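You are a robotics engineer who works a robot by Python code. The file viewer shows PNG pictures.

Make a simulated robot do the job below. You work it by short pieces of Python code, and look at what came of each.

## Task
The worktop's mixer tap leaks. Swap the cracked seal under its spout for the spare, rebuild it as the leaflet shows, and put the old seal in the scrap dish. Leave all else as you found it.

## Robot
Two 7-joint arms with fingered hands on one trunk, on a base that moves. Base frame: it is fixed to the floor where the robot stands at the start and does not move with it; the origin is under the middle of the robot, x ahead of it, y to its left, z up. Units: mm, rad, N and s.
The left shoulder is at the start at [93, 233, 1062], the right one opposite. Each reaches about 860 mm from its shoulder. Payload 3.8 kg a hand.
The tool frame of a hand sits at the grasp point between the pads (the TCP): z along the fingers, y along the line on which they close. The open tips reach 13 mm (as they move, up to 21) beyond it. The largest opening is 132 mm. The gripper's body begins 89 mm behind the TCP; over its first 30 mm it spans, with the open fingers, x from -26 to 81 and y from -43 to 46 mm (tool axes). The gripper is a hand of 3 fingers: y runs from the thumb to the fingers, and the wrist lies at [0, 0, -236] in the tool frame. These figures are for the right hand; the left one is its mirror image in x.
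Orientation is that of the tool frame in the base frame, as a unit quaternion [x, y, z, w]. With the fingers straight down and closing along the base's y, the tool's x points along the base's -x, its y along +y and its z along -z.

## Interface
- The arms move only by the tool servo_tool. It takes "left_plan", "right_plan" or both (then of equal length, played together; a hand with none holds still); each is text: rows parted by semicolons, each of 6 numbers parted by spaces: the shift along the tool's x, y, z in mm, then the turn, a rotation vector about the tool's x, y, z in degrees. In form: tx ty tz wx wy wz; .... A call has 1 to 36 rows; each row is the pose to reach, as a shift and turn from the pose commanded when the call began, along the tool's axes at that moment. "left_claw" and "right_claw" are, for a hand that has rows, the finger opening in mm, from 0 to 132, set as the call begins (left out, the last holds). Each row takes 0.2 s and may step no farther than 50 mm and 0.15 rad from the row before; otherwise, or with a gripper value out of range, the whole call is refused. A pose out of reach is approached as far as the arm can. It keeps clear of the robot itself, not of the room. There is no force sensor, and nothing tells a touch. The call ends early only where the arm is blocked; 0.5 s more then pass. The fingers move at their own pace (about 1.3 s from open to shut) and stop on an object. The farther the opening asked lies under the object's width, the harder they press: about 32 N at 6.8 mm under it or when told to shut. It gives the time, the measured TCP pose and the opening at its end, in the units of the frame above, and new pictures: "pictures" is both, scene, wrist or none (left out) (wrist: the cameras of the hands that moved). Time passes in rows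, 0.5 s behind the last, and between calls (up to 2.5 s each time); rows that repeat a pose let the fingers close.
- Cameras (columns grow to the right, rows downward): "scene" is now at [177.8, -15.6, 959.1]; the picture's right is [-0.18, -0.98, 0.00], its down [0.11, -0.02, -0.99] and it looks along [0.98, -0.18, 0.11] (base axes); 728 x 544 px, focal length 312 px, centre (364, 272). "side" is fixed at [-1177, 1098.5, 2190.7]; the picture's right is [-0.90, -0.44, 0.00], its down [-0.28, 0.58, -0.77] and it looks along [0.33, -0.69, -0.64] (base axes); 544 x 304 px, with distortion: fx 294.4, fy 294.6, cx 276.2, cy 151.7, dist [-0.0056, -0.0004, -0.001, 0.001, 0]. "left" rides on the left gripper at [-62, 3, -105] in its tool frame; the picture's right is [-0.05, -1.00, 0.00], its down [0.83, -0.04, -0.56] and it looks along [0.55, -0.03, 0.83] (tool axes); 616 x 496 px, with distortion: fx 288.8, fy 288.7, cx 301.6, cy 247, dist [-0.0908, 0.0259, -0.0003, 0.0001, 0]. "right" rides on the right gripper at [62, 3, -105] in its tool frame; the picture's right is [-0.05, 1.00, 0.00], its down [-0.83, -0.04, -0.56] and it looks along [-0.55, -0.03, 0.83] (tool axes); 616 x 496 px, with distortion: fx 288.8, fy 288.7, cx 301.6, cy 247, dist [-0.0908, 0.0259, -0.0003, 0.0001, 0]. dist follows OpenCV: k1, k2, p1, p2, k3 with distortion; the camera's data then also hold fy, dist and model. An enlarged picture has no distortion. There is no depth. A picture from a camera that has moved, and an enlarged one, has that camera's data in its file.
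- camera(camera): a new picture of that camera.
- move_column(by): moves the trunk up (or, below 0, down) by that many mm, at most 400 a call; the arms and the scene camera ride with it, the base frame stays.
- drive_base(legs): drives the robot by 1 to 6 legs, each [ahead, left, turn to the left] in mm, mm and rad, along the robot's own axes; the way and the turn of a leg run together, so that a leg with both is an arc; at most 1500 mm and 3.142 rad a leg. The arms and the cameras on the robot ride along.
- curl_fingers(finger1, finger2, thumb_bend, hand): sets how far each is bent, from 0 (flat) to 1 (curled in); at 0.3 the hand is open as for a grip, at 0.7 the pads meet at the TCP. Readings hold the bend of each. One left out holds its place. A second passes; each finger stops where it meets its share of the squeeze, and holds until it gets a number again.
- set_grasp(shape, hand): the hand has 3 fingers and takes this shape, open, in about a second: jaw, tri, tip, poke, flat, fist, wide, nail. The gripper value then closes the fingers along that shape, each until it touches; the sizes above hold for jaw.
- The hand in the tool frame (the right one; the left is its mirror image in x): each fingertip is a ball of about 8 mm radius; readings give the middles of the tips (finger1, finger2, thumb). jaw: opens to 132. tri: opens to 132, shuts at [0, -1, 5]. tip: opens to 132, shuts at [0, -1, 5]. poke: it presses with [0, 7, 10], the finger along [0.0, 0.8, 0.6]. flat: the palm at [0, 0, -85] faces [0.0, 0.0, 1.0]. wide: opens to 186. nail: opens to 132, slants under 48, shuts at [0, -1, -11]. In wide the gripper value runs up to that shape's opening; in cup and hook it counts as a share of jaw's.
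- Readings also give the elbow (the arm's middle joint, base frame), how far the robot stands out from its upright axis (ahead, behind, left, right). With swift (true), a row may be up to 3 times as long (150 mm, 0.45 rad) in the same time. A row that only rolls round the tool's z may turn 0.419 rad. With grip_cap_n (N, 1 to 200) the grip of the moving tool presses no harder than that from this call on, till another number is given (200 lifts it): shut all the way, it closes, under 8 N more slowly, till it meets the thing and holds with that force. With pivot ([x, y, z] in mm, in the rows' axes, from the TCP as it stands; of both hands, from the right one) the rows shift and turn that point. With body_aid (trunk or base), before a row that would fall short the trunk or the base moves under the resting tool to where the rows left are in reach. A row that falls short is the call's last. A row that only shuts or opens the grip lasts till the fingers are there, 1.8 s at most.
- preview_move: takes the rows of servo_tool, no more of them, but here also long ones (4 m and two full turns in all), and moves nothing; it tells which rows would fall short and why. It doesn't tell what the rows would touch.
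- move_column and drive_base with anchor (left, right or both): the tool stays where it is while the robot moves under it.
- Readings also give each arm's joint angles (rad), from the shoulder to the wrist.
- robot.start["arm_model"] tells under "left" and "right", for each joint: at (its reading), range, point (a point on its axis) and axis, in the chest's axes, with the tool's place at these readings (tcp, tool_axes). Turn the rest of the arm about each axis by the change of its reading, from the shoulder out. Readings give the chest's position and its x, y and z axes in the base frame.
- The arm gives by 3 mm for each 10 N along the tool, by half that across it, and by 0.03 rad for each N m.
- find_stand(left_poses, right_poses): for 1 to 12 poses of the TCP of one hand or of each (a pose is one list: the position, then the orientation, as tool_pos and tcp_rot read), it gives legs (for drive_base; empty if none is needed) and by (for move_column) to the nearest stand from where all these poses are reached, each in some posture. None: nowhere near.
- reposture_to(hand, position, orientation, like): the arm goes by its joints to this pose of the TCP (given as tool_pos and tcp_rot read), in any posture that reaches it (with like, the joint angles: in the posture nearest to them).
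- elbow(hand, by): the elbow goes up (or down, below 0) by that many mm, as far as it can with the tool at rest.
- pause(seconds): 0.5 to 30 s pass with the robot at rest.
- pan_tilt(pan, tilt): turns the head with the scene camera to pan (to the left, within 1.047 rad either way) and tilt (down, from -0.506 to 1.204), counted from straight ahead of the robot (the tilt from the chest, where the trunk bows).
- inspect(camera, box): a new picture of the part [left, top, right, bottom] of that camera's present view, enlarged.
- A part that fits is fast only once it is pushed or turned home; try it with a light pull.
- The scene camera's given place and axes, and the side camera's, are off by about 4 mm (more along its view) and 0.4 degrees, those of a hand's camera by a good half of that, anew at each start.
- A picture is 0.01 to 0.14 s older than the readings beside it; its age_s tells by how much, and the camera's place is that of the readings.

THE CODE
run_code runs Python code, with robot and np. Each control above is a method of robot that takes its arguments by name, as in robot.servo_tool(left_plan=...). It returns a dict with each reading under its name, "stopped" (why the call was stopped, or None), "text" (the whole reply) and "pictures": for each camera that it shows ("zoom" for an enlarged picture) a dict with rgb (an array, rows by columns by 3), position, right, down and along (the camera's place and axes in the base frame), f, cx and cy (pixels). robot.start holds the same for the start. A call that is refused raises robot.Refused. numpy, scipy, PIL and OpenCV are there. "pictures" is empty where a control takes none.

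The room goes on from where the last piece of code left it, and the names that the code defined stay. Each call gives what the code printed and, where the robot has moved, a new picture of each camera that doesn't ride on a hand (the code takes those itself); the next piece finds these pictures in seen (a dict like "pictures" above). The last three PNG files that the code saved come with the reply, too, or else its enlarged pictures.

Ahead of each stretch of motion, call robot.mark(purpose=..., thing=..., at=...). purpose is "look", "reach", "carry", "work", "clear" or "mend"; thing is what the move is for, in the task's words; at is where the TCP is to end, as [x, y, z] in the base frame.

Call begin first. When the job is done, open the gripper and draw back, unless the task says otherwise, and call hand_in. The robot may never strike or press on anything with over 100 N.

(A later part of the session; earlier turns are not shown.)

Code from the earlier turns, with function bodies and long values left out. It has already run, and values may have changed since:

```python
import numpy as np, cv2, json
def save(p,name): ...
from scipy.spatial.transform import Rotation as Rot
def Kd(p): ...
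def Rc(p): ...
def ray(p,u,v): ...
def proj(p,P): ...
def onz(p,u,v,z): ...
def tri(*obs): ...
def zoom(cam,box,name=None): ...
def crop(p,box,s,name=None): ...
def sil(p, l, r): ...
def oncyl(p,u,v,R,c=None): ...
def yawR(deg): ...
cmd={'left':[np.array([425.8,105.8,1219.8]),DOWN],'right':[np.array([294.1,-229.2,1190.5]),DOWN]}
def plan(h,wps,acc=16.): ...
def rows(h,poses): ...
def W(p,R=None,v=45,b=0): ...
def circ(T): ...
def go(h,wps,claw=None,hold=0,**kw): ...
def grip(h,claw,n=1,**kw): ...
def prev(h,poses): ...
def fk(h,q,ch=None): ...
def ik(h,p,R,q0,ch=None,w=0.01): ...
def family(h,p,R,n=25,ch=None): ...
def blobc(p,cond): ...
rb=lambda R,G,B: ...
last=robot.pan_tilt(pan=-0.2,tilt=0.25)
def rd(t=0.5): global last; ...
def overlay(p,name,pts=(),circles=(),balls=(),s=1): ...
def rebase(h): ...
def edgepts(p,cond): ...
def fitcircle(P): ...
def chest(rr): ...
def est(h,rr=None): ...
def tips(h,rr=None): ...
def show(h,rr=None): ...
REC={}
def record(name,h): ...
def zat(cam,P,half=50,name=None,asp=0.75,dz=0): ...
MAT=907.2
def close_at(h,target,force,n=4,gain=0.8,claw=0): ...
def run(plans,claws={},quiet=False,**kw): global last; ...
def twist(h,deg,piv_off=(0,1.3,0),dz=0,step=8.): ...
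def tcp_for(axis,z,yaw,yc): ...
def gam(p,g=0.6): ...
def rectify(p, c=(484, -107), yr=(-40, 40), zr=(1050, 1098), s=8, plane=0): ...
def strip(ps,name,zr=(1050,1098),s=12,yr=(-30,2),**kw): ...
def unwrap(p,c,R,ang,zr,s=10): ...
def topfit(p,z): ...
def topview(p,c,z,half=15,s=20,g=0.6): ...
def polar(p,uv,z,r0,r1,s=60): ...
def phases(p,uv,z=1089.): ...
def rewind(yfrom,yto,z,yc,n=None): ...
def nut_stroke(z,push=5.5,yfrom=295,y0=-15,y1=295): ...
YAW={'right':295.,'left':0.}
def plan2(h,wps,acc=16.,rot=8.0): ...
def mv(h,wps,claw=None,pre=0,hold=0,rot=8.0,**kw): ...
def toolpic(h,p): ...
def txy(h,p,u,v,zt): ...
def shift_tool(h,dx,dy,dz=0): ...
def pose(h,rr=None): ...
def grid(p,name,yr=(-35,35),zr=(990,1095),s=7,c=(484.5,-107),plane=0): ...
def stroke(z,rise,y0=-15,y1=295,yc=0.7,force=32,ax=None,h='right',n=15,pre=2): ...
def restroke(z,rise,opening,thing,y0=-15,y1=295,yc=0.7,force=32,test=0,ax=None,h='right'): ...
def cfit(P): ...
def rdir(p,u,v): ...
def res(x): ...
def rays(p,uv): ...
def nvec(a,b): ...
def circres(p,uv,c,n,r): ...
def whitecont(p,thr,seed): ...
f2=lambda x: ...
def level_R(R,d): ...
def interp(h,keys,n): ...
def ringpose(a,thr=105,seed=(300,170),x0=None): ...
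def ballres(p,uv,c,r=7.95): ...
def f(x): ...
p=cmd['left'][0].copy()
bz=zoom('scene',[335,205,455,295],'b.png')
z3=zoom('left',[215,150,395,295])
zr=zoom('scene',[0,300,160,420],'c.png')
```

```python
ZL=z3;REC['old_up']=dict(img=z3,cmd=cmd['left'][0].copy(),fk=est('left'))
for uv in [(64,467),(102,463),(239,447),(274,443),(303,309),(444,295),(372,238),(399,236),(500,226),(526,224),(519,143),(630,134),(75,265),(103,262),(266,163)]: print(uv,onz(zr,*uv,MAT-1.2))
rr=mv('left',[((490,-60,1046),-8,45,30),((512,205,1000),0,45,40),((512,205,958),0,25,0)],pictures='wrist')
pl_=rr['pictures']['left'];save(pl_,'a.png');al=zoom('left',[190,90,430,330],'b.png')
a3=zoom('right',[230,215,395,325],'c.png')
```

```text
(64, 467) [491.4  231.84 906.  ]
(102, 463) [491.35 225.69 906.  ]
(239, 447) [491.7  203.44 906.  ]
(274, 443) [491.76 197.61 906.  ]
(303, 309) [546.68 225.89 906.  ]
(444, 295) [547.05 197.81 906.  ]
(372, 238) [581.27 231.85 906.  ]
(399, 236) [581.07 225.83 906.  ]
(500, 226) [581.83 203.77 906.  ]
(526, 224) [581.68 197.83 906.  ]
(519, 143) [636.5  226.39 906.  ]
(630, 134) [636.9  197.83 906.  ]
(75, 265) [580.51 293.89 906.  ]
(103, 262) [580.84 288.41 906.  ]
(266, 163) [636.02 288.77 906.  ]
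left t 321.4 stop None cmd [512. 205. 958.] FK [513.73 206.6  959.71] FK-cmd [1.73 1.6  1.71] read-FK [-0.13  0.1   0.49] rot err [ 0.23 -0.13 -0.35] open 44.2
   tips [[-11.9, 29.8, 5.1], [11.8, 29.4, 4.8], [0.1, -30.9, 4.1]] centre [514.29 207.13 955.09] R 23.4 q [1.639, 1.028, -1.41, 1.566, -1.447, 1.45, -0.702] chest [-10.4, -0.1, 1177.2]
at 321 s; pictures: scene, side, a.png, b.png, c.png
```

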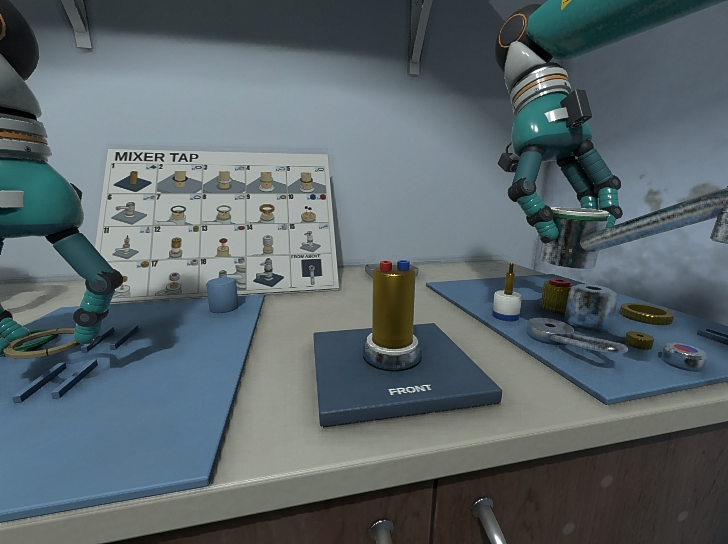

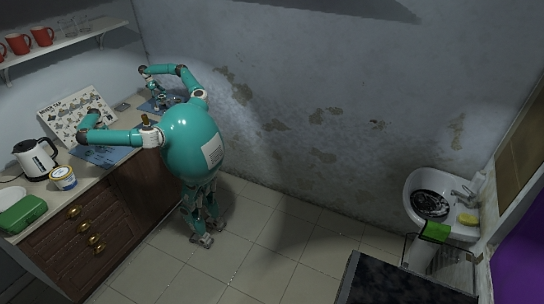

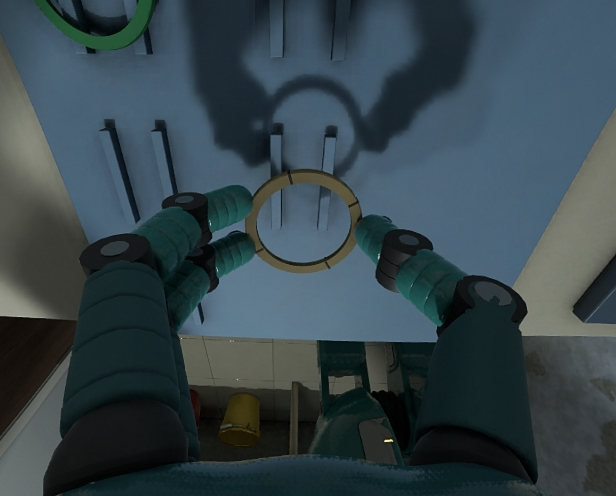

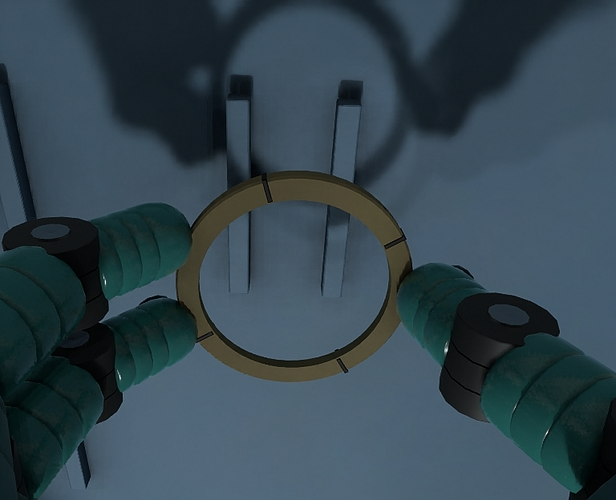

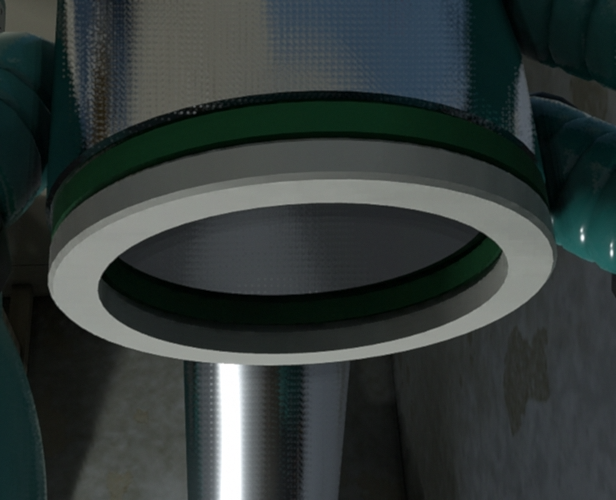

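```python
for uv in [(56,439),(93,434),(232,420),(267,416)]:
    o,w=ray(zr,*uv);t_=(491.5-o[0])/w[0];print(o+t_*w)
P,R=est('left');zt=P[2]-913.2
Q=np.array([txy('left',al,u,v,zt) for u,v in [(227,98),(251,99),(338,104),(361,105),(229,292),(248,293),(322,296),(341,297)]]);print(Q,Q.mean(0),P+R.apply(Q.mean(0)))
c,r=cfit([txy('left',al,u,v,4.8) for u,v in [(200,278),(391,283),(298,200),(295,366)]]);print('seal in hand',c,r)
print('spout',ringpose(a3,thr=105,seed=(300,192)))
zs=zoom('left',[20,0,170,100],'a.png')
```

```text
[491.5  231.77 912.09]
[491.5  225.8  912.32]
[491.5  203.17 912.16]
[491.5  197.33 912.22]
[[-31.78  18.17  46.51]
 [-31.87  12.11  46.51]
 [-31.84  -9.95  46.51]
 [-31.91 -15.8   46.51]
 [ 24.71  17.95  46.51]
 [ 24.75  12.14  46.51]
 [ 24.57 -10.6   46.51]
 [ 24.61 -16.47  46.51]] [-3.6   0.94 46.51] [517.44 207.71 913.21]
seal in hand [-0.81 -0.71] 21.177034768197093
spout (array([-10.87,   0.77, -18.27,   1.05,  28.23]), np.float64(1.9877351519666433))
at 321 s; pictures: a.png
```

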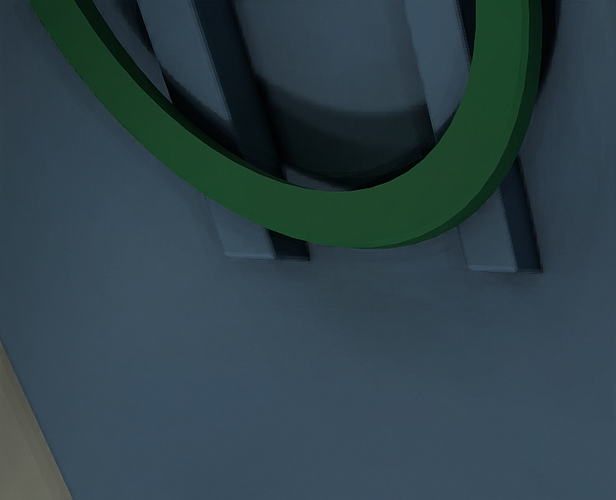

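```python
Q2=np.array([txy('left',zs,u,v,zt) for u,v in [(225,256),(274,259),(467,269),(516,271)]]);print([P+R.apply(q) for q in Q2])
c,r=cfit([txy('left',zs,u,v,zt-4) for u,v in [(80,0),(150,95),(240,168),(335,190),(430,160),(475,60)]]);SPARE=P+R.apply([c[0],c[1],zt-4]);print('spare',SPARE,r)
rr=mv('left',[((514.8,206.6,930),0,20,0),((514.8,206.6,920.6),0,6,0)],pictures='wrist')
record('old_off','left');al=zoom('left',[190,130,430,330]);zat('scene',[519,214,915],50,'b.png')
robot.mark(purpose='clear',thing='cracked seal',at=[514.8,206.6,950])
rr=run({'left':[(np.array([514.8,206.6,z]),yawR(0)) for z in (921.3,922,926,936,950)]},{'left':66},pictures='wrist',quiet=True)
al2=zoom('left',[190,100,430,300],'a.png');REC['old_rest']=dict(img=al2,fk=est('left'),cmd=cmd['left'][0].copy())
robot.mark(purpose='reach',thing='spare seal',at=[SPARE[0],SPARE[1],922])
rr=mv('left',[((530,222,962),0,40,15),((SPARE[0]-1.5,SPARE[1]-1,958),0,40,15),((SPARE[0]-1.5,SPARE[1]-1,940),0,20,0)],pictures='wrist')
al3=zoom('left',[190,110,430,310],'c.png')
```

```text
[array([580.12, 316.62, 913.79]), array([580.09, 310.9 , 913.77]), array([580.18, 288.17, 913.68]), array([580.26, 282.36, 913.66])]
spare [608.03 299.38 917.79] 21.579978960759036
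left t 322.6 stop None cmd [514.8 206.6 920.6] FK [515.16 207.52 924.92] FK-cmd [0.36 0.92 4.32] read-FK [ 1.64 -0.62 -1.62] rot err [-0.23  0.06 -0.14] open 44.8
   tips [[-12.0, 31.3, 4.5], [12.1, 31.6, 5.0], [0.1, -30.9, 4.1]] centre [514.74 208.94 920.34] R 24.3 q [1.578, 1.002, -1.426, 1.541, -1.485, 1.391, -0.712] chest [-12.1, -0.6, 1179.1]
left t 326.4 stop None cmd [606.53 298.38 940.  ] FK [605.89 296.8  941.23] FK-cmd [-0.64 -1.59  1.23] read-FK [ 0.81 -0.4  -0.43] rot err [-0.12  0.11 -0.17] open 66.3
   tips [[-11.5, 41.8, 5.1], [12.1, 42.1, 5.9], [0.3, -42.4, 3.9]] centre [605.05 297.39 936.23] R 35.0 q [1.587, 0.89, -1.396, 0.951, -1.442, 1.475, -1.189] chest [-11.6, -0.6, 1179.0]
at 326 s; pictures: scene, side, b.png, a.png, c.png
```

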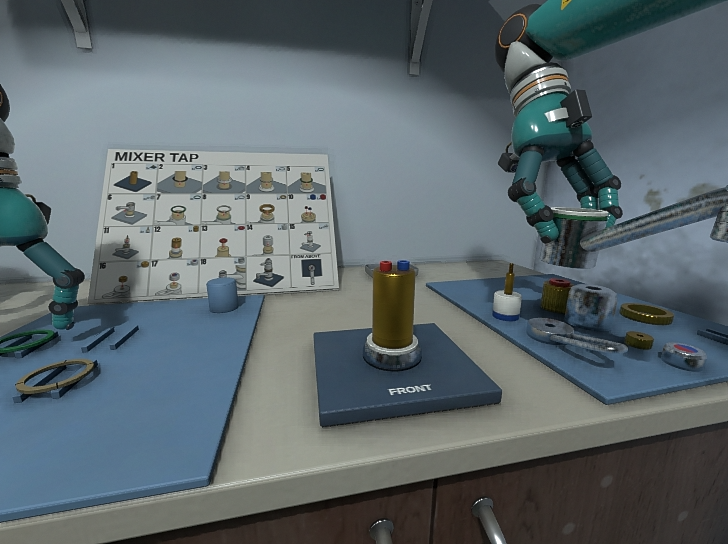

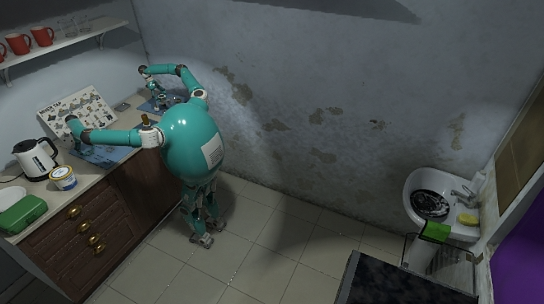

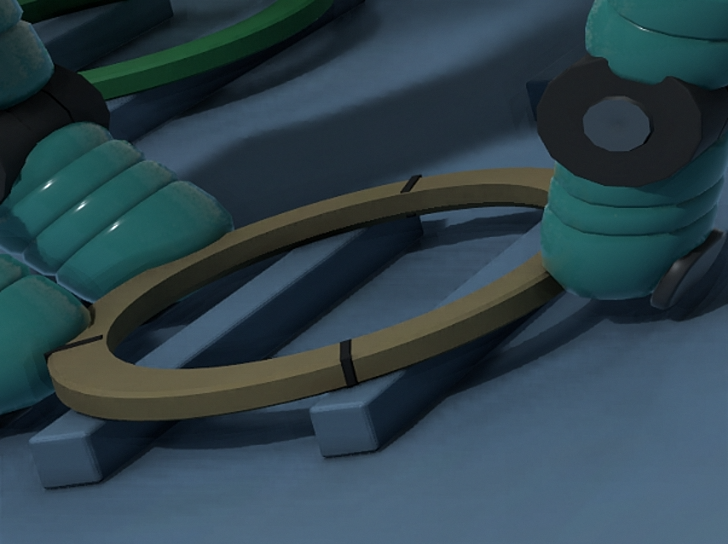

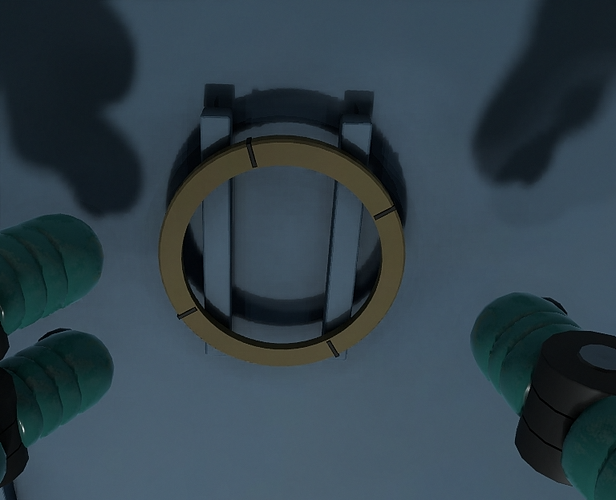

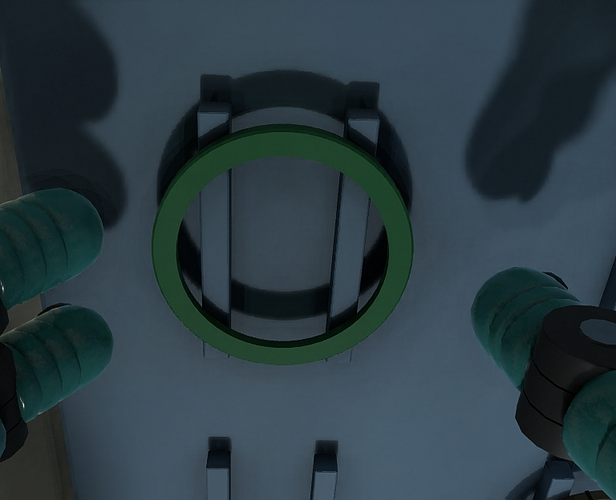

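```python
P,R=est('left')
for zt in (21,22.2,23.5):
    print(zt,cfit([txy('left',al3,u,v,zt) for u,v in [(177,248),(389,252),(283,157),(281,346)]]),cfit([txy('left',al3,u,v,zt+0.3) for u,v in [(152,248),(413,252),(281,364)]]))
c,r=cfit([txy('left',al3,u,v,22.2) for u,v in [(177,248),(389,252),(283,157),(281,346)]])
p=shift_tool('left',c[0]+0.8,c[1]+0.2);p[2]=923.0;print(p)
rr=mv('left',[(p,0,10,0)])
rr=run({'left':[(p+[0,0,0.2],yawR(0))]*3},{'left':0},grip_cap_n=6,pictures='wrist');record('spare_off','left')
al=zoom('left',[215,150,395,295],'a.png');zat('scene',[608,305,917],40,'b.png')
```

```text
21 (array([-0.42,  1.22]), np.float64(21.48444984524074)) (array([-0.57,  1.31]), np.float64(26.61056374111271))
22.2 (array([0.19, 1.19]), np.float64(21.684545126249613)) (array([0.03, 1.29]), np.float64(26.85782533256341))
23.5 (array([0.84, 1.17]), np.float64(21.90131501400924)) (array([0.68, 1.27]), np.float64(27.125692056634975))
[605.54 299.78 923.  ]
left t 327.4 stop None cmd [605.54 299.78 923.  ] FK [606.25 300.38 924.14] FK-cmd [0.71 0.61 1.14] read-FK [ 0.35  0.42 -1.34] rot err [-0.09  0.14 -0.28] open 66.3
   tips [[-11.5, 41.8, 5.1], [12.1, 42.1, 5.9], [0.3, -42.4, 3.9]] centre [605.42 300.98 919.15] R 35.0 q [1.562, 0.881, -1.4, 0.941, -1.449, 1.449, -1.199] chest [-11.3, 0.4, 1178.4]
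left t 328.9 stop None cmd [605.54 299.78 923.2 ] FK [605.1  300.51 923.96] FK-cmd [-0.44  0.73  0.76] read-FK [ 1.4  -0.01 -0.86] rot err [-0.17  0.19 -0.14] open 47.8
   tips [[-11.6, 32.6, 4.8], [12.1, 30.6, 5.5], [0.8, -31.7, 3.8]] centre [607.42 301.53 919.23] R 24.9 q [1.56, 0.885, -1.398, 0.948, -1.449, 1.449, -1.194] chest [-11.4, 0.4, 1178.4]
at 329 s; pictures: scene, side, a.png, b.png
```

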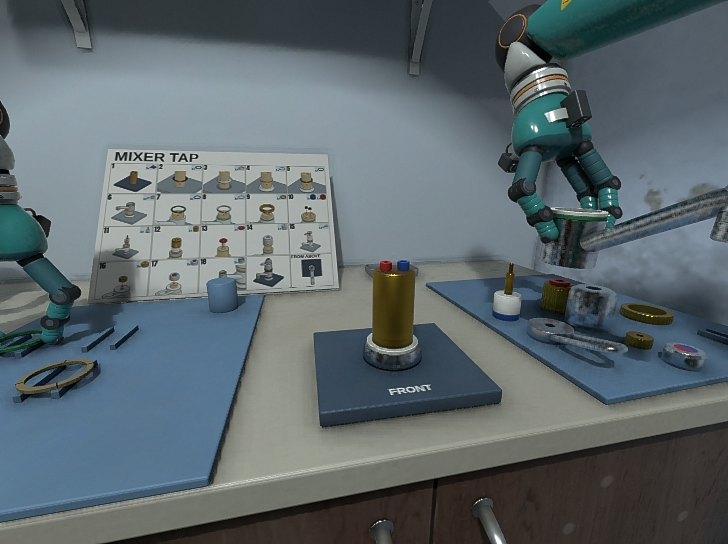

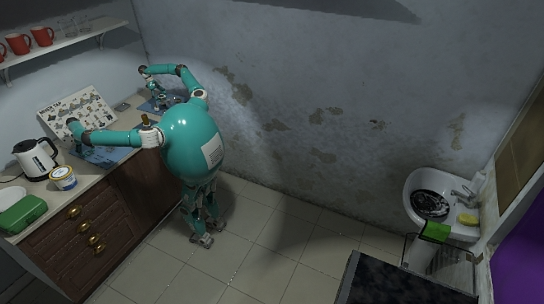

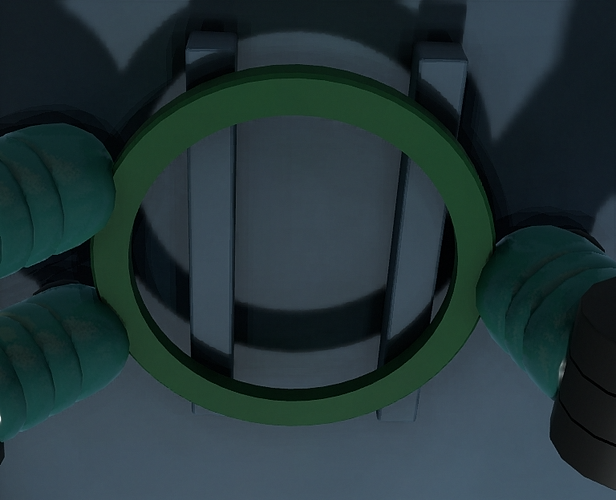

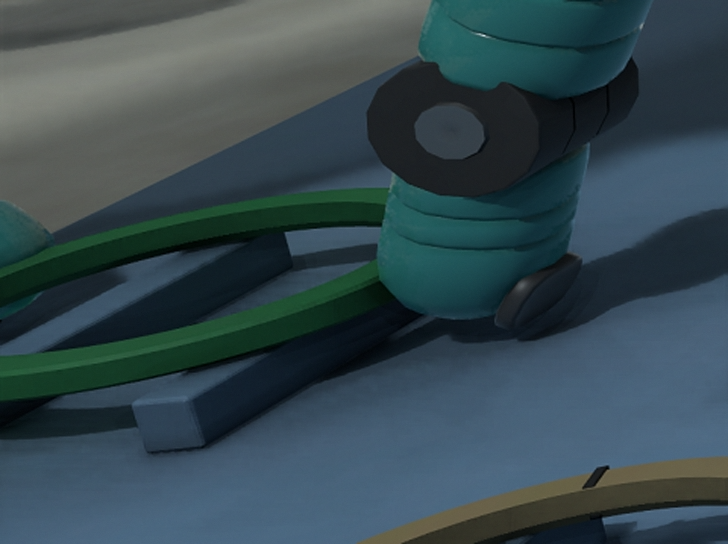

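```python
robot.mark(purpose='carry',thing='spare seal',at=[486,-111,945])
rr=mv('left',[(cmd['left'][0]+[0,0,22],0,8,0)],grip_cap_n=7,pictures='wrist')
al=zoom('left',[215,150,395,295],'a.png');zat('scene',[608,305,935],40,'b.png')
```

```text
left t 330.0 stop None cmd [605.54 299.78 945.2 ] FK [605.76 300.15 945.9 ] FK-cmd [0.22 0.38 0.7 ] read-FK [ 1.74 -0.65 -1.1 ] rot err [-0.22  0.15 -0.17] open 47.1
   tips [[-11.6, 32.6, 4.8], [12.1, 30.6, 5.5], [0.1, -30.7, 3.8]] centre [608.04 301.72 941.16] R 24.4 q [1.592, 0.897, -1.391, 0.951, -1.44, 1.485, -1.194] chest [-11.4, 0.4, 1178.4]
at 330 s; pictures: scene, side, a.png, b.png
```

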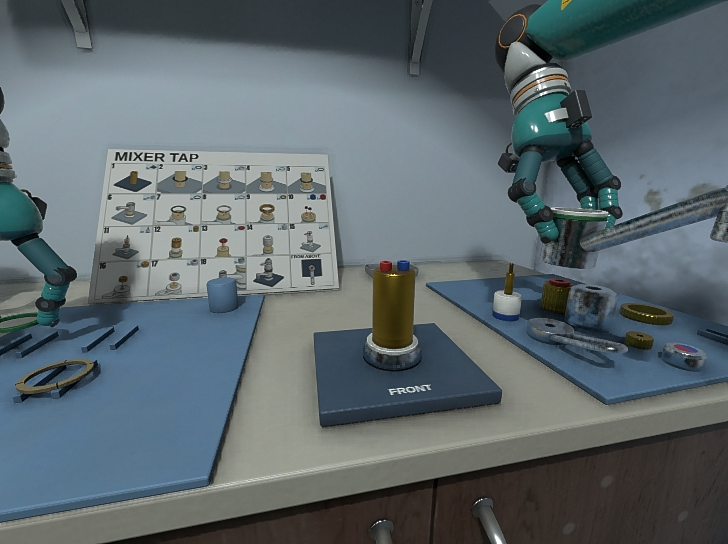

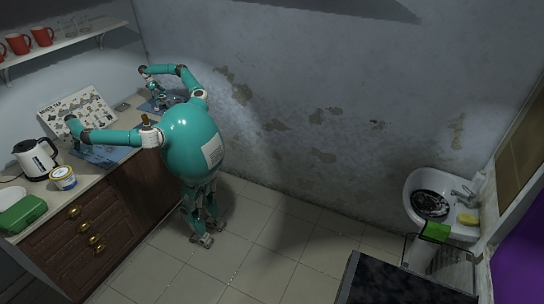

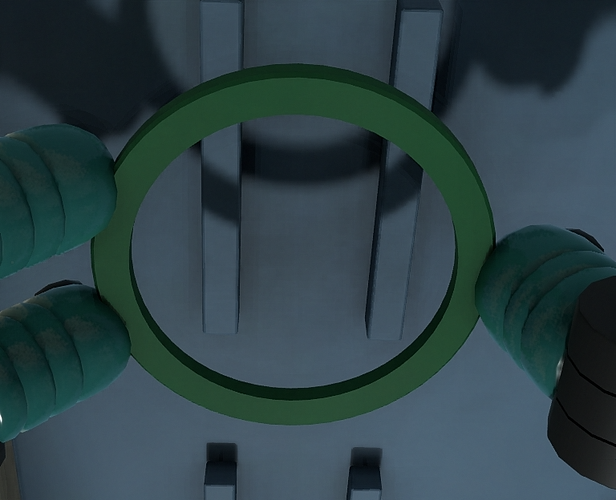

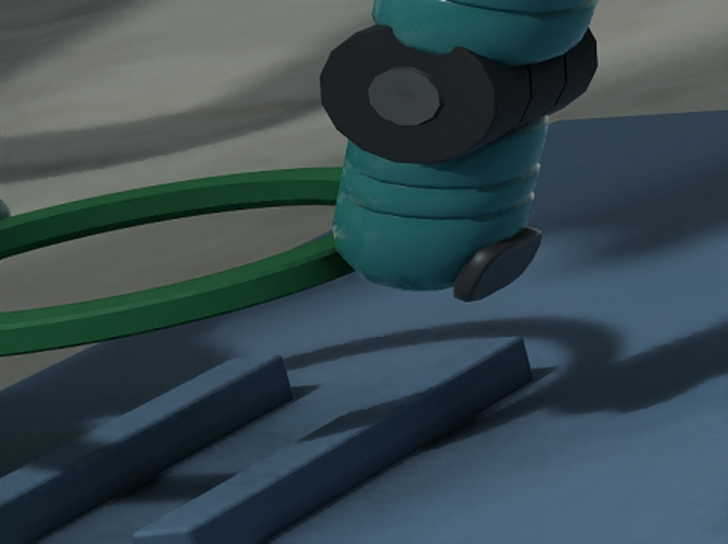

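```python
rr=mv('left',[((580,250,1000),-1,45,50),((500,-40,1048),-9,45,40),((486,-111,1042),-10,30,8),((486,-111.3,1025),-10,10,0)],pictures='wrist')
al=zoom('left',[215,150,395,295],'a.png');bz=zoom('scene',[345,230,445,305],'b.png');grid(bz,'g.png',yr=(-45,45),zr=(990,1035),s=13)
```

```text
left t 333.1 stop None cmd [ 486.  -111.3 1025. ] FK [ 486.69 -109.72 1025.71] FK-cmd [0.69 1.58 0.71] read-FK [-0.29  0.32 -0.21] rot err [-0.05  0.15  0.08] open 47.1
   tips [[-11.6, 32.6, 4.8], [12.1, 30.6, 5.5], [0.1, -30.7, 3.8]] centre [ 489.2  -108.55 1021.  ] R 24.4 q [1.934, 0.227, -1.349, 0.977, -1.375, 1.59, -0.595] chest [-11.6, 0.5, 1178.7]
at 333 s; pictures: scene, side, a.png, b.png, g.png
```

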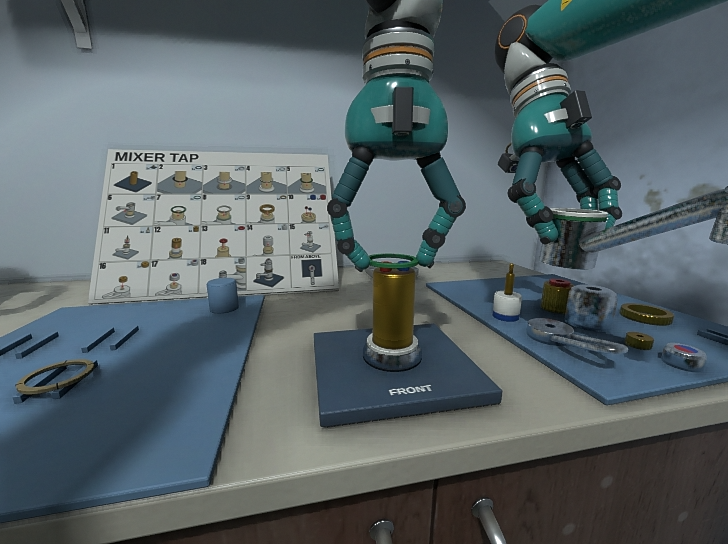

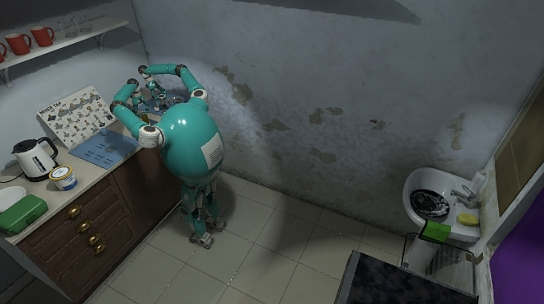

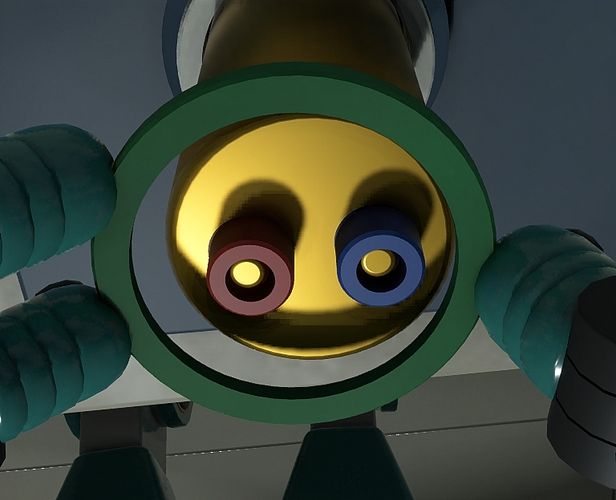

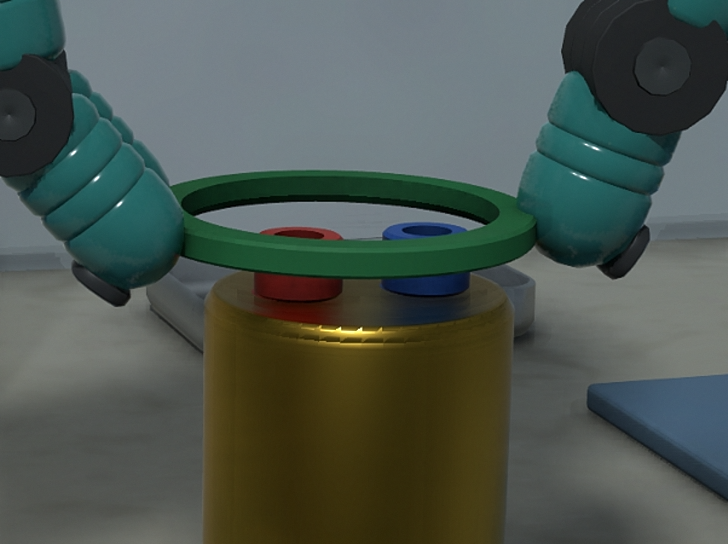

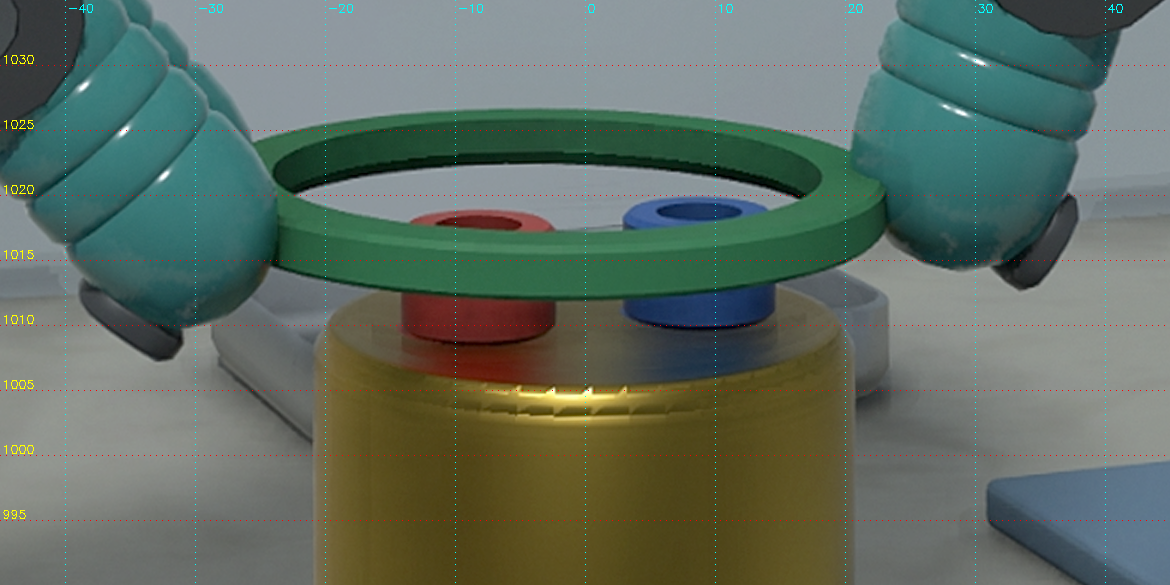

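```python
P,R=est('left')
c1,r1=cfit([txy('left',al,u,v,3.2) for u,v in [(131,250),(458,255),(293,112),(293,398)]])
q1=txy('left',al,247,274,3.2+11.3-4.5);q2=txy('left',al,377,263,3.2+11.3-4.5)
s1=txy('left',al,248,281,3.2+11.3-8);s2=txy('left',al,382,270,3.2+11.3-8)
c2,r2=cfit([txy('left',al,u,v,3.2+11.3+1.2) for u,v in [(168,230),(310,359),(200,312),(420,312)]])
print(c1,r1,(q1+q2)/2,(s1+s2)/2,c2,r2)
# the same marks when the old seal had just left the column
Po,Ro=REC['old_up']['fk'];zo=REC['old_up']['img']
co,ro=cfit([txy('left',zo,u,v,4.8) for u,v in [(144,255),(462,258),(300,119),(300,398)]])
so=(txy('left',zo,251,209,Po[2]-1019.4)+txy('left',zo,372,197,Po[2]-1019.4))/2;print(co,ro,so)
```

```text
[-1.89  0.79] 21.422199782829512 [ 1.89 -1.8  10.  ] [ 0.97 -2.11  6.5 ] [ 0.89 -1.58] 20.393564628894868
[-0.59 -0.39] 21.23286413820803 [-2.01 -1.61 22.69]
at 333 s; pictures: none, as the robot has not moved
```

```python
rr=mv('left',[((483.4,-113.4,1022),-10,4,0),((483.4,-113.4,1008),-10,4,0)],pictures='wrist')
al=zoom('left',[215,150,395,295],'a.png');bz=zoom('scene',[345,230,445,305],'b.png')
```

```text
left t 334.3 stop None cmd [ 483.4 -113.4 1008. ] FK [ 484.25 -113.12 1009.84] FK-cmd [0.85 0.28 1.84] read-FK [-0.25  1.22 -0.84] rot err [-0.04  0.18  0.03] open 47.1
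   tips [[-11.6, 32.6, 4.8], [12.1, 30.6, 5.5], [0.1, -30.7, 3.8]] centre [ 486.75 -111.95 1005.13] R 24.4 q [1.913, 0.216, -1.361, 0.988, -1.388, 1.566, -0.583] chest [-11.6, 0.4, 1178.7]
at 334 s; pictures: scene, side, a.png, b.png
```

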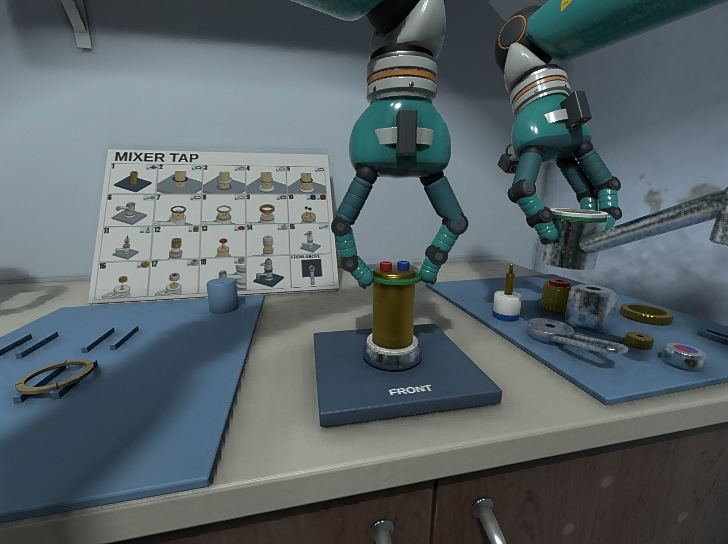

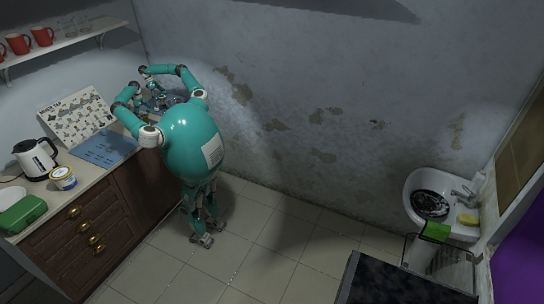

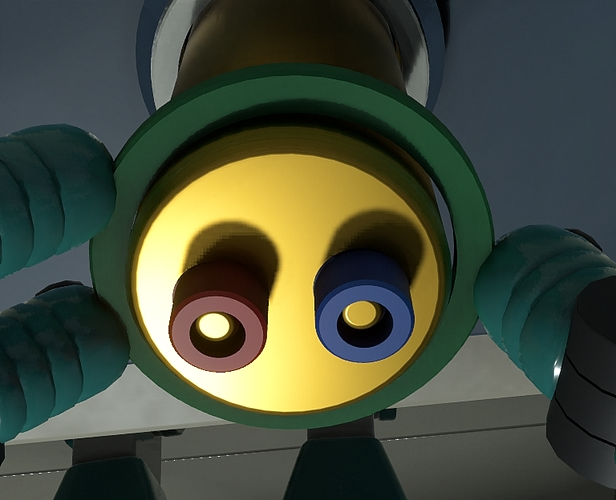

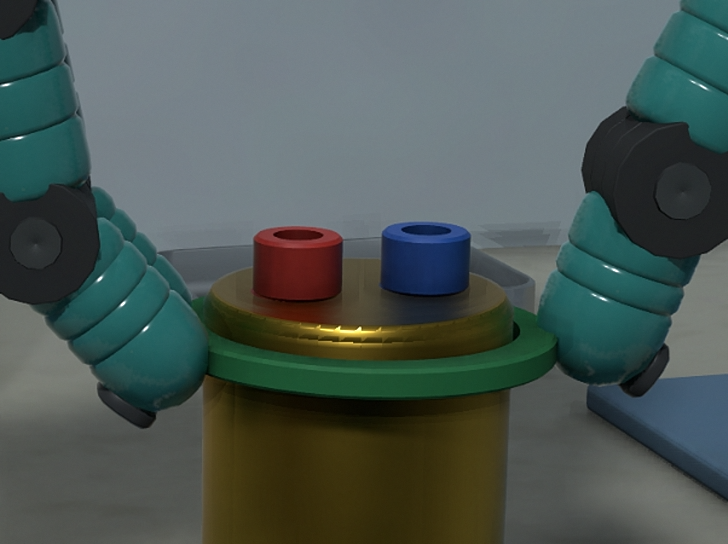

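```python
rr=mv('left',[((483.2,-112.5,995),-10,10,4),((483.2,-112.2,952),-10,14,0),((483.2,-112.2,940.5),-10,4,0)],pictures='wrist')
al=zoom('left',[215,150,395,295]);save(dict(rgb=np.clip(400*(al['rgb']/255.)**0.6,0,255).astype(np.uint8)),'a.png');bz=zoom('scene',[345,305,441,377],'b.png');grid(bz,'g.png',yr=(-50,50),zr=(915,960),s=12)
a3=zoom('right',[230,215,395,325])
```

```text
left t 336.2 stop None cmd [ 483.2 -112.2  940.5] FK [ 484.24 -111.98  943.17] FK-cmd [1.04 0.22 2.67] read-FK [0.86 0.38 0.73] rot err [-0.07  0.1   0.04] open 47.2
   tips [[-11.6, 32.6, 4.8], [12.1, 30.6, 5.5], [0.1, -30.7, 3.8]] centre [ 486.75 -110.81  938.46] R 24.4 q [1.813, 0.192, -1.419, 1.011, -1.449, 1.466, -0.569] chest [-11.8, -0.1, 1179.0]
at 336 s; pictures: scene, side, a.png, b.png, g.png
```

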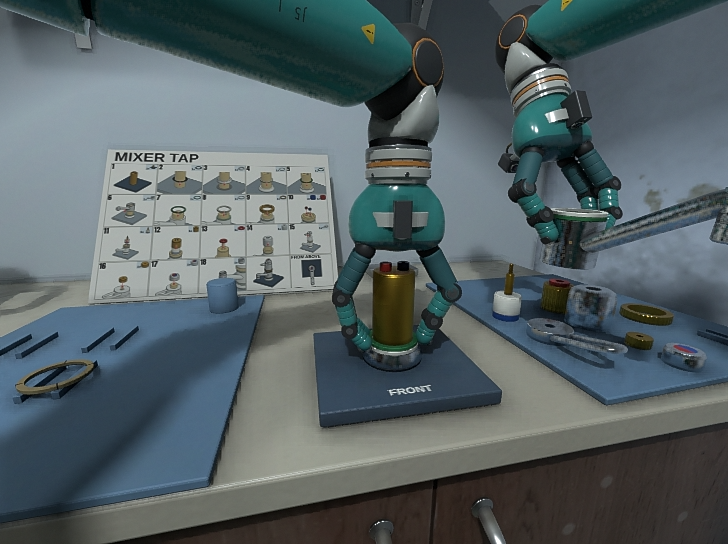

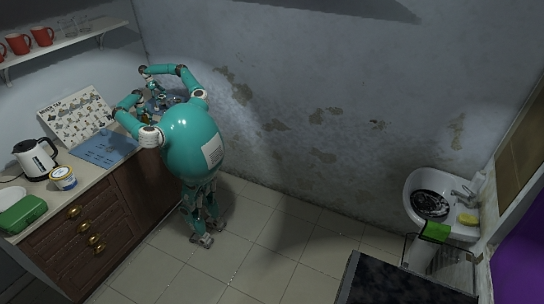

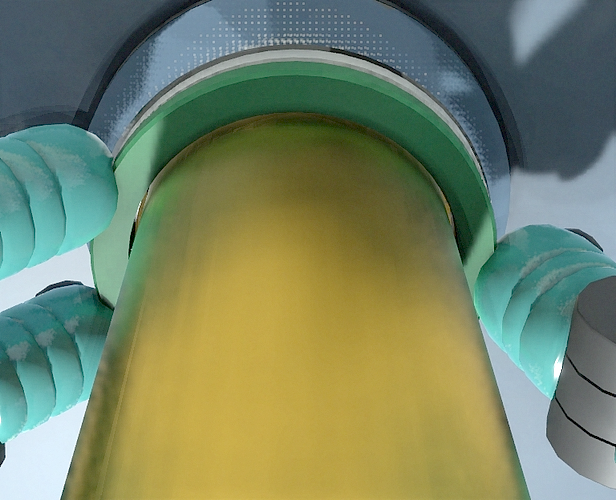

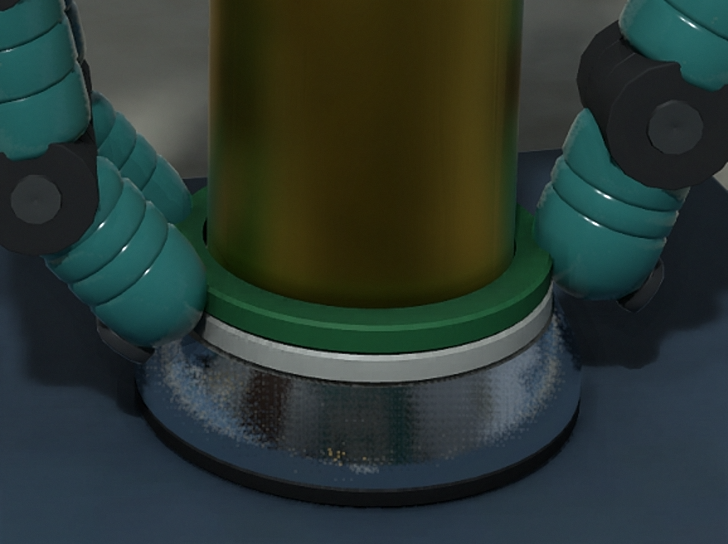

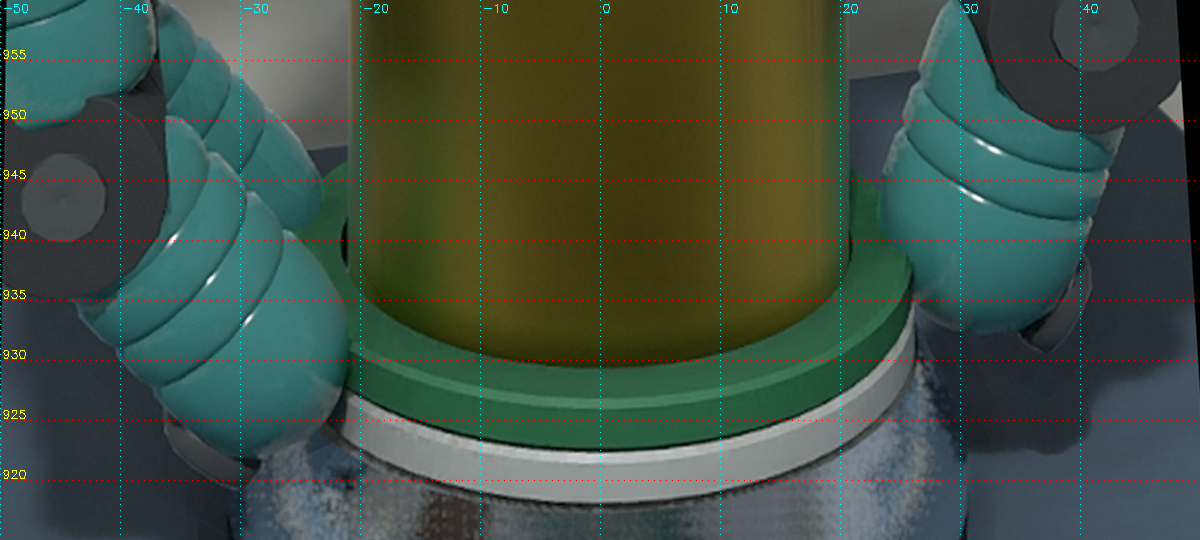

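```python
save(a3,'a.png')
x,e=ringpose(a3,thr=105,seed=(300,205),x0=[-12,1,-17.5,1,31]);print(x,e)
SP_top=x[:3].copy();SP_d=nvec(*x[3:5]);SP_bot=SP_top+58*SP_d
RL2=level_R(cmd['right'][1],SP_d)
q=np.array(last['right_joint angles'])
for dy in (0,-20,-40):
    Ry=Rot.from_euler('z',dy,degrees=True)*RL2
    for pp in [np.array([486,-110,1068.]),np.array([486,-110,975.])]:
        print(dy,pp,ik('right',pp,Ry,q,chest(last)))
zat('scene',[470,-315,1040],70,'b.png')
```

```text
[  4.54   0.39 -34.68 -19.86  -1.56] 62.874585519476334
0 [ 486. -110. 1068.] (array([ 1.84,  1.07, -1.43,  1.62, -1.06,  1.3 , -0.83]), np.float64(3.110707875345526e-05))
0 [ 486. -110.  975.] (array([ 1.72,  1.04, -1.52,  1.66, -1.15,  1.11, -0.84]), np.float64(5.722110640961542e-05))
-20 [ 486. -110. 1068.] (array([ 1.91,  1.13, -1.51,  1.74, -1.13,  1.16, -0.41]), np.float64(4.270733773785766e-05))
-20 [ 486. -110.  975.] (array([ 1.75,  1.09, -1.56,  1.79, -1.29,  1.01, -0.38]), np.float64(4.9398590143206374e-05))
-40 [ 486. -110. 1068.] (array([ 1.94,  1.15, -1.53,  1.85, -1.28,  1.12,  0.06]), np.float64(0.00010764043006930256))
-40 [ 486. -110.  975.] (array([ 1.76,  1.1 , -1.57,  1.89, -1.48,  0.99,  0.13]), np.float64(0.0001569653427095361))
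at 336 s; pictures: a.png, b.png
```

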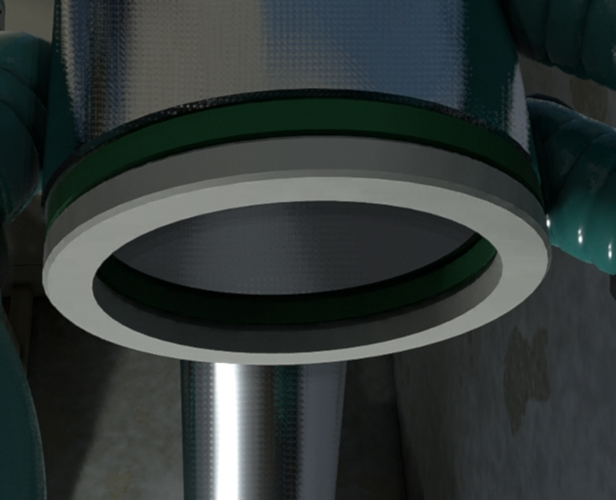

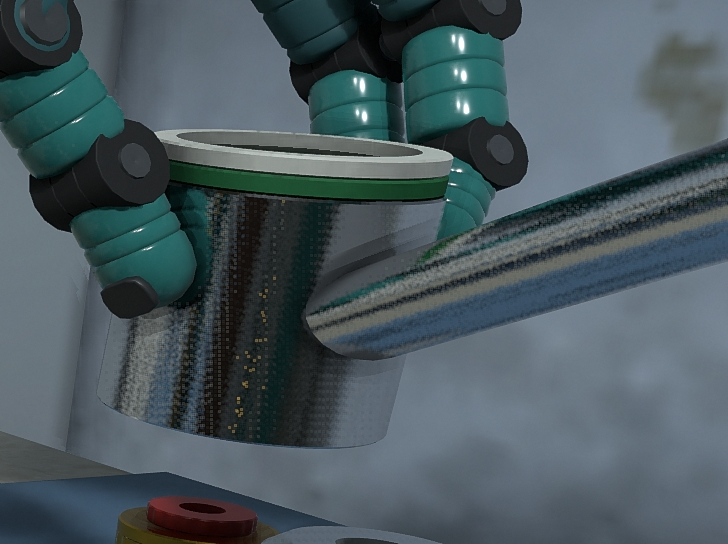

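```python
x,e=ringpose(a3,thr=100,seed=(300,190),x0=[-11,1,-18,1,28]);print(x,e)
SP_top=x[:3].copy();SP_d=nvec(*x[3:5]);SP_bot=SP_top+58*SP_d
RL2=level_R(cmd['right'][1],SP_d)
q=np.array(last['right_joint angles'])
for dy in (0,-4,-20):
    Ry=Rot.from_euler('z',dy,degrees=True)*RL2
    for pp in [np.array([486,-110,1068.]),np.array([486,-110,975.])]:
        print(dy,pp,ik('right',pp,Ry,q,chest(last)))
print(RL2.apply(SP_top),RL2.apply(SP_bot),RL2.as_matrix())
zh=zoom('right',[255,290,345,400],'a.png')
```

```text
[-10.66   0.19 -18.3    0.66  27.99] 1.9514565812666635
0 [ 486. -110. 1068.] (array([ 1.9 ,  0.58, -1.54,  0.88, -0.97,  1.97, -0.92]), np.float64(5.012585939029765e-05))
0 [ 486. -110.  975.] (array([ 1.78,  0.56, -1.59,  0.92, -1.02,  1.81, -0.93]), np.float64(1.3830744675552448e-05))
-4 [ 486. -110. 1068.] (array([ 1.9 ,  0.6 , -1.53,  0.89, -0.95,  1.95, -0.85]), np.float64(3.5661033738145344e-05))
-4 [ 486. -110.  975.] (array([ 1.77,  0.57, -1.59,  0.94, -1.  ,  1.79, -0.87]), np.float64(1.9452598336169103e-05))
-20 [ 486. -110. 1068.] (array([ 1.88,  0.69, -1.52,  0.97, -0.88,  1.86, -0.58]), np.float64(1.0864144975479968e-05))
-20 [ 486. -110.  975.] (array([ 1.75,  0.66, -1.58,  1.01, -0.93,  1.7 , -0.62]), np.float64(2.975508520452877e-05))
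[-0.82 -0.02 21.16] [ -0.82  -0.02 -36.84] [[ 0.88  0.07 -0.47]
 [ 0.06 -1.   -0.04]
 [-0.47  0.01 -0.88]]
at 336 s; pictures: a.png
```

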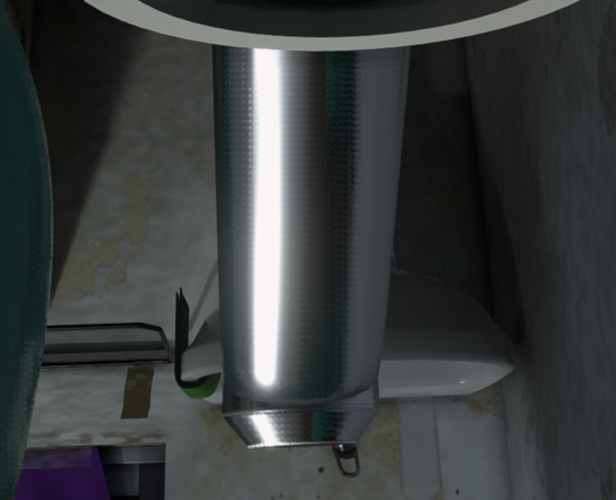

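```python
RS=Rot.from_euler('z',-3,degrees=True)*RL2
robot.mark(purpose='clear',thing='spare seal',at=[483.5,-112,1040])
rr=mv('left',[((483.5,-112,946),-10,4,0),((484,-112,1042),-10,35,0)],claw=70,pre=1,quiet=True)
robot.mark(purpose='carry',thing='spout',at=[485.5,-110,975])
pl,yl=plan2('left',[((486,-60,1056),5,45,20),((500,100,1060),70,45,0)])
pr_=[tuple(cmd['right'])]*3+interp('right',(np.array([485.5,-110,1064.]),RS),11)
p0,R0=cmd['right'];pr_=[(p+[0,0,8*np.sin(np.pi*k/13)**2],R) for k,(p,R) in enumerate(pr_)]
pr_+=[(np.array([485.5,-110,z]),RS) for z in (1059,1054.5,1053)]
for (a_,_),(b_,_) in zip(pl+[pl[-1]]*20,pr_): print(np.round(a_),np.round(b_),end=' | ')
rr=run({'left':pl,'right':pr_},pictures='wrist');YAW['left']=yl
bz=zoom('scene',[345,215,445,305],'b.png');grid(bz,'g.png',yr=(-45,45),zr=(990,1035),s=13);save(rr['pictures']['left'],'a.png')
```

```text
[ 484. -106. 1044.] [ 490. -315. 1045.] | [ 485.  -90. 1048.] [ 490. -315. 1045.] | [ 486.  -67. 1054.] [ 490. -315. 1047.] | [ 487.  -45. 1056.] [ 490. -311. 1049.] | [ 489.  -26. 1057.] [ 490. -299. 1052.] | [ 491.   -7. 1057.] [ 489. -280. 1055.] | [ 492.   12. 1058.] [ 489. -255. 1058.] | [ 494.   31. 1058.] [ 488. -227. 1061.] | [ 496.   49. 1059.] [ 487. -198. 1063.] | [ 497.   68. 1059.] [ 487. -170. 1064.] | [ 499.   85. 1060.] [ 486. -145. 1064.] | [ 500.   96. 1060.] [ 486. -126. 1064.] | [ 500.  100. 1060.] [ 486. -114. 1064.] | [ 500.  100. 1060.] [ 486. -110. 1064.] | [ 500.  100. 1060.] [ 486. -110. 1059.] | [ 500.  100. 1060.] [ 486. -110. 1054.] | [ 500.  100. 1060.] [ 486. -110. 1053.] | left t 342.7 stop None cmd [ 500.  100. 1060.] FK [ 500.48  100.53 1059.81] FK-cmd [ 0.48  0.53 -0.19] read-FK [-0.08  0.87  0.99] rot err [-0.08 -0.23 -0.2 ] open 69.0
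   tips [[-11.8, 43.4, 5.3], [11.8, 41.3, 5.5], [0.0, -44.0, 3.9]] centre [ 501.82  104.06 1054.85] R 36.1 q [1.899, 0.846, -1.428, 1.487, -1.281, 1.56, 0.681] chest [-11.5, -0.0, 1178.9]
right t 342.7 stop None cmd [ 485.5 -110.  1053. ] FK [ 484.75 -108.84 1053.02] FK-cmd [-0.75  1.16  0.02] read-FK [ 0.25 -0.36 -0.52] rot err [ 0.27 -0.03  0.03] open 45.2
   tips [[12.5, 28.3, 4.9], [-12.4, 29.2, 4.8], [0.2, -32.9, 4.4]] centre [ 481.37 -107.84 1048.88] R 23.8 q [1.929, 0.599, -1.662, 0.915, -0.867, 1.88, -0.895] chest [-11.5, -0.0, 1178.9]
at 343 s; pictures: scene, side, b.png, g.png, a.png
```

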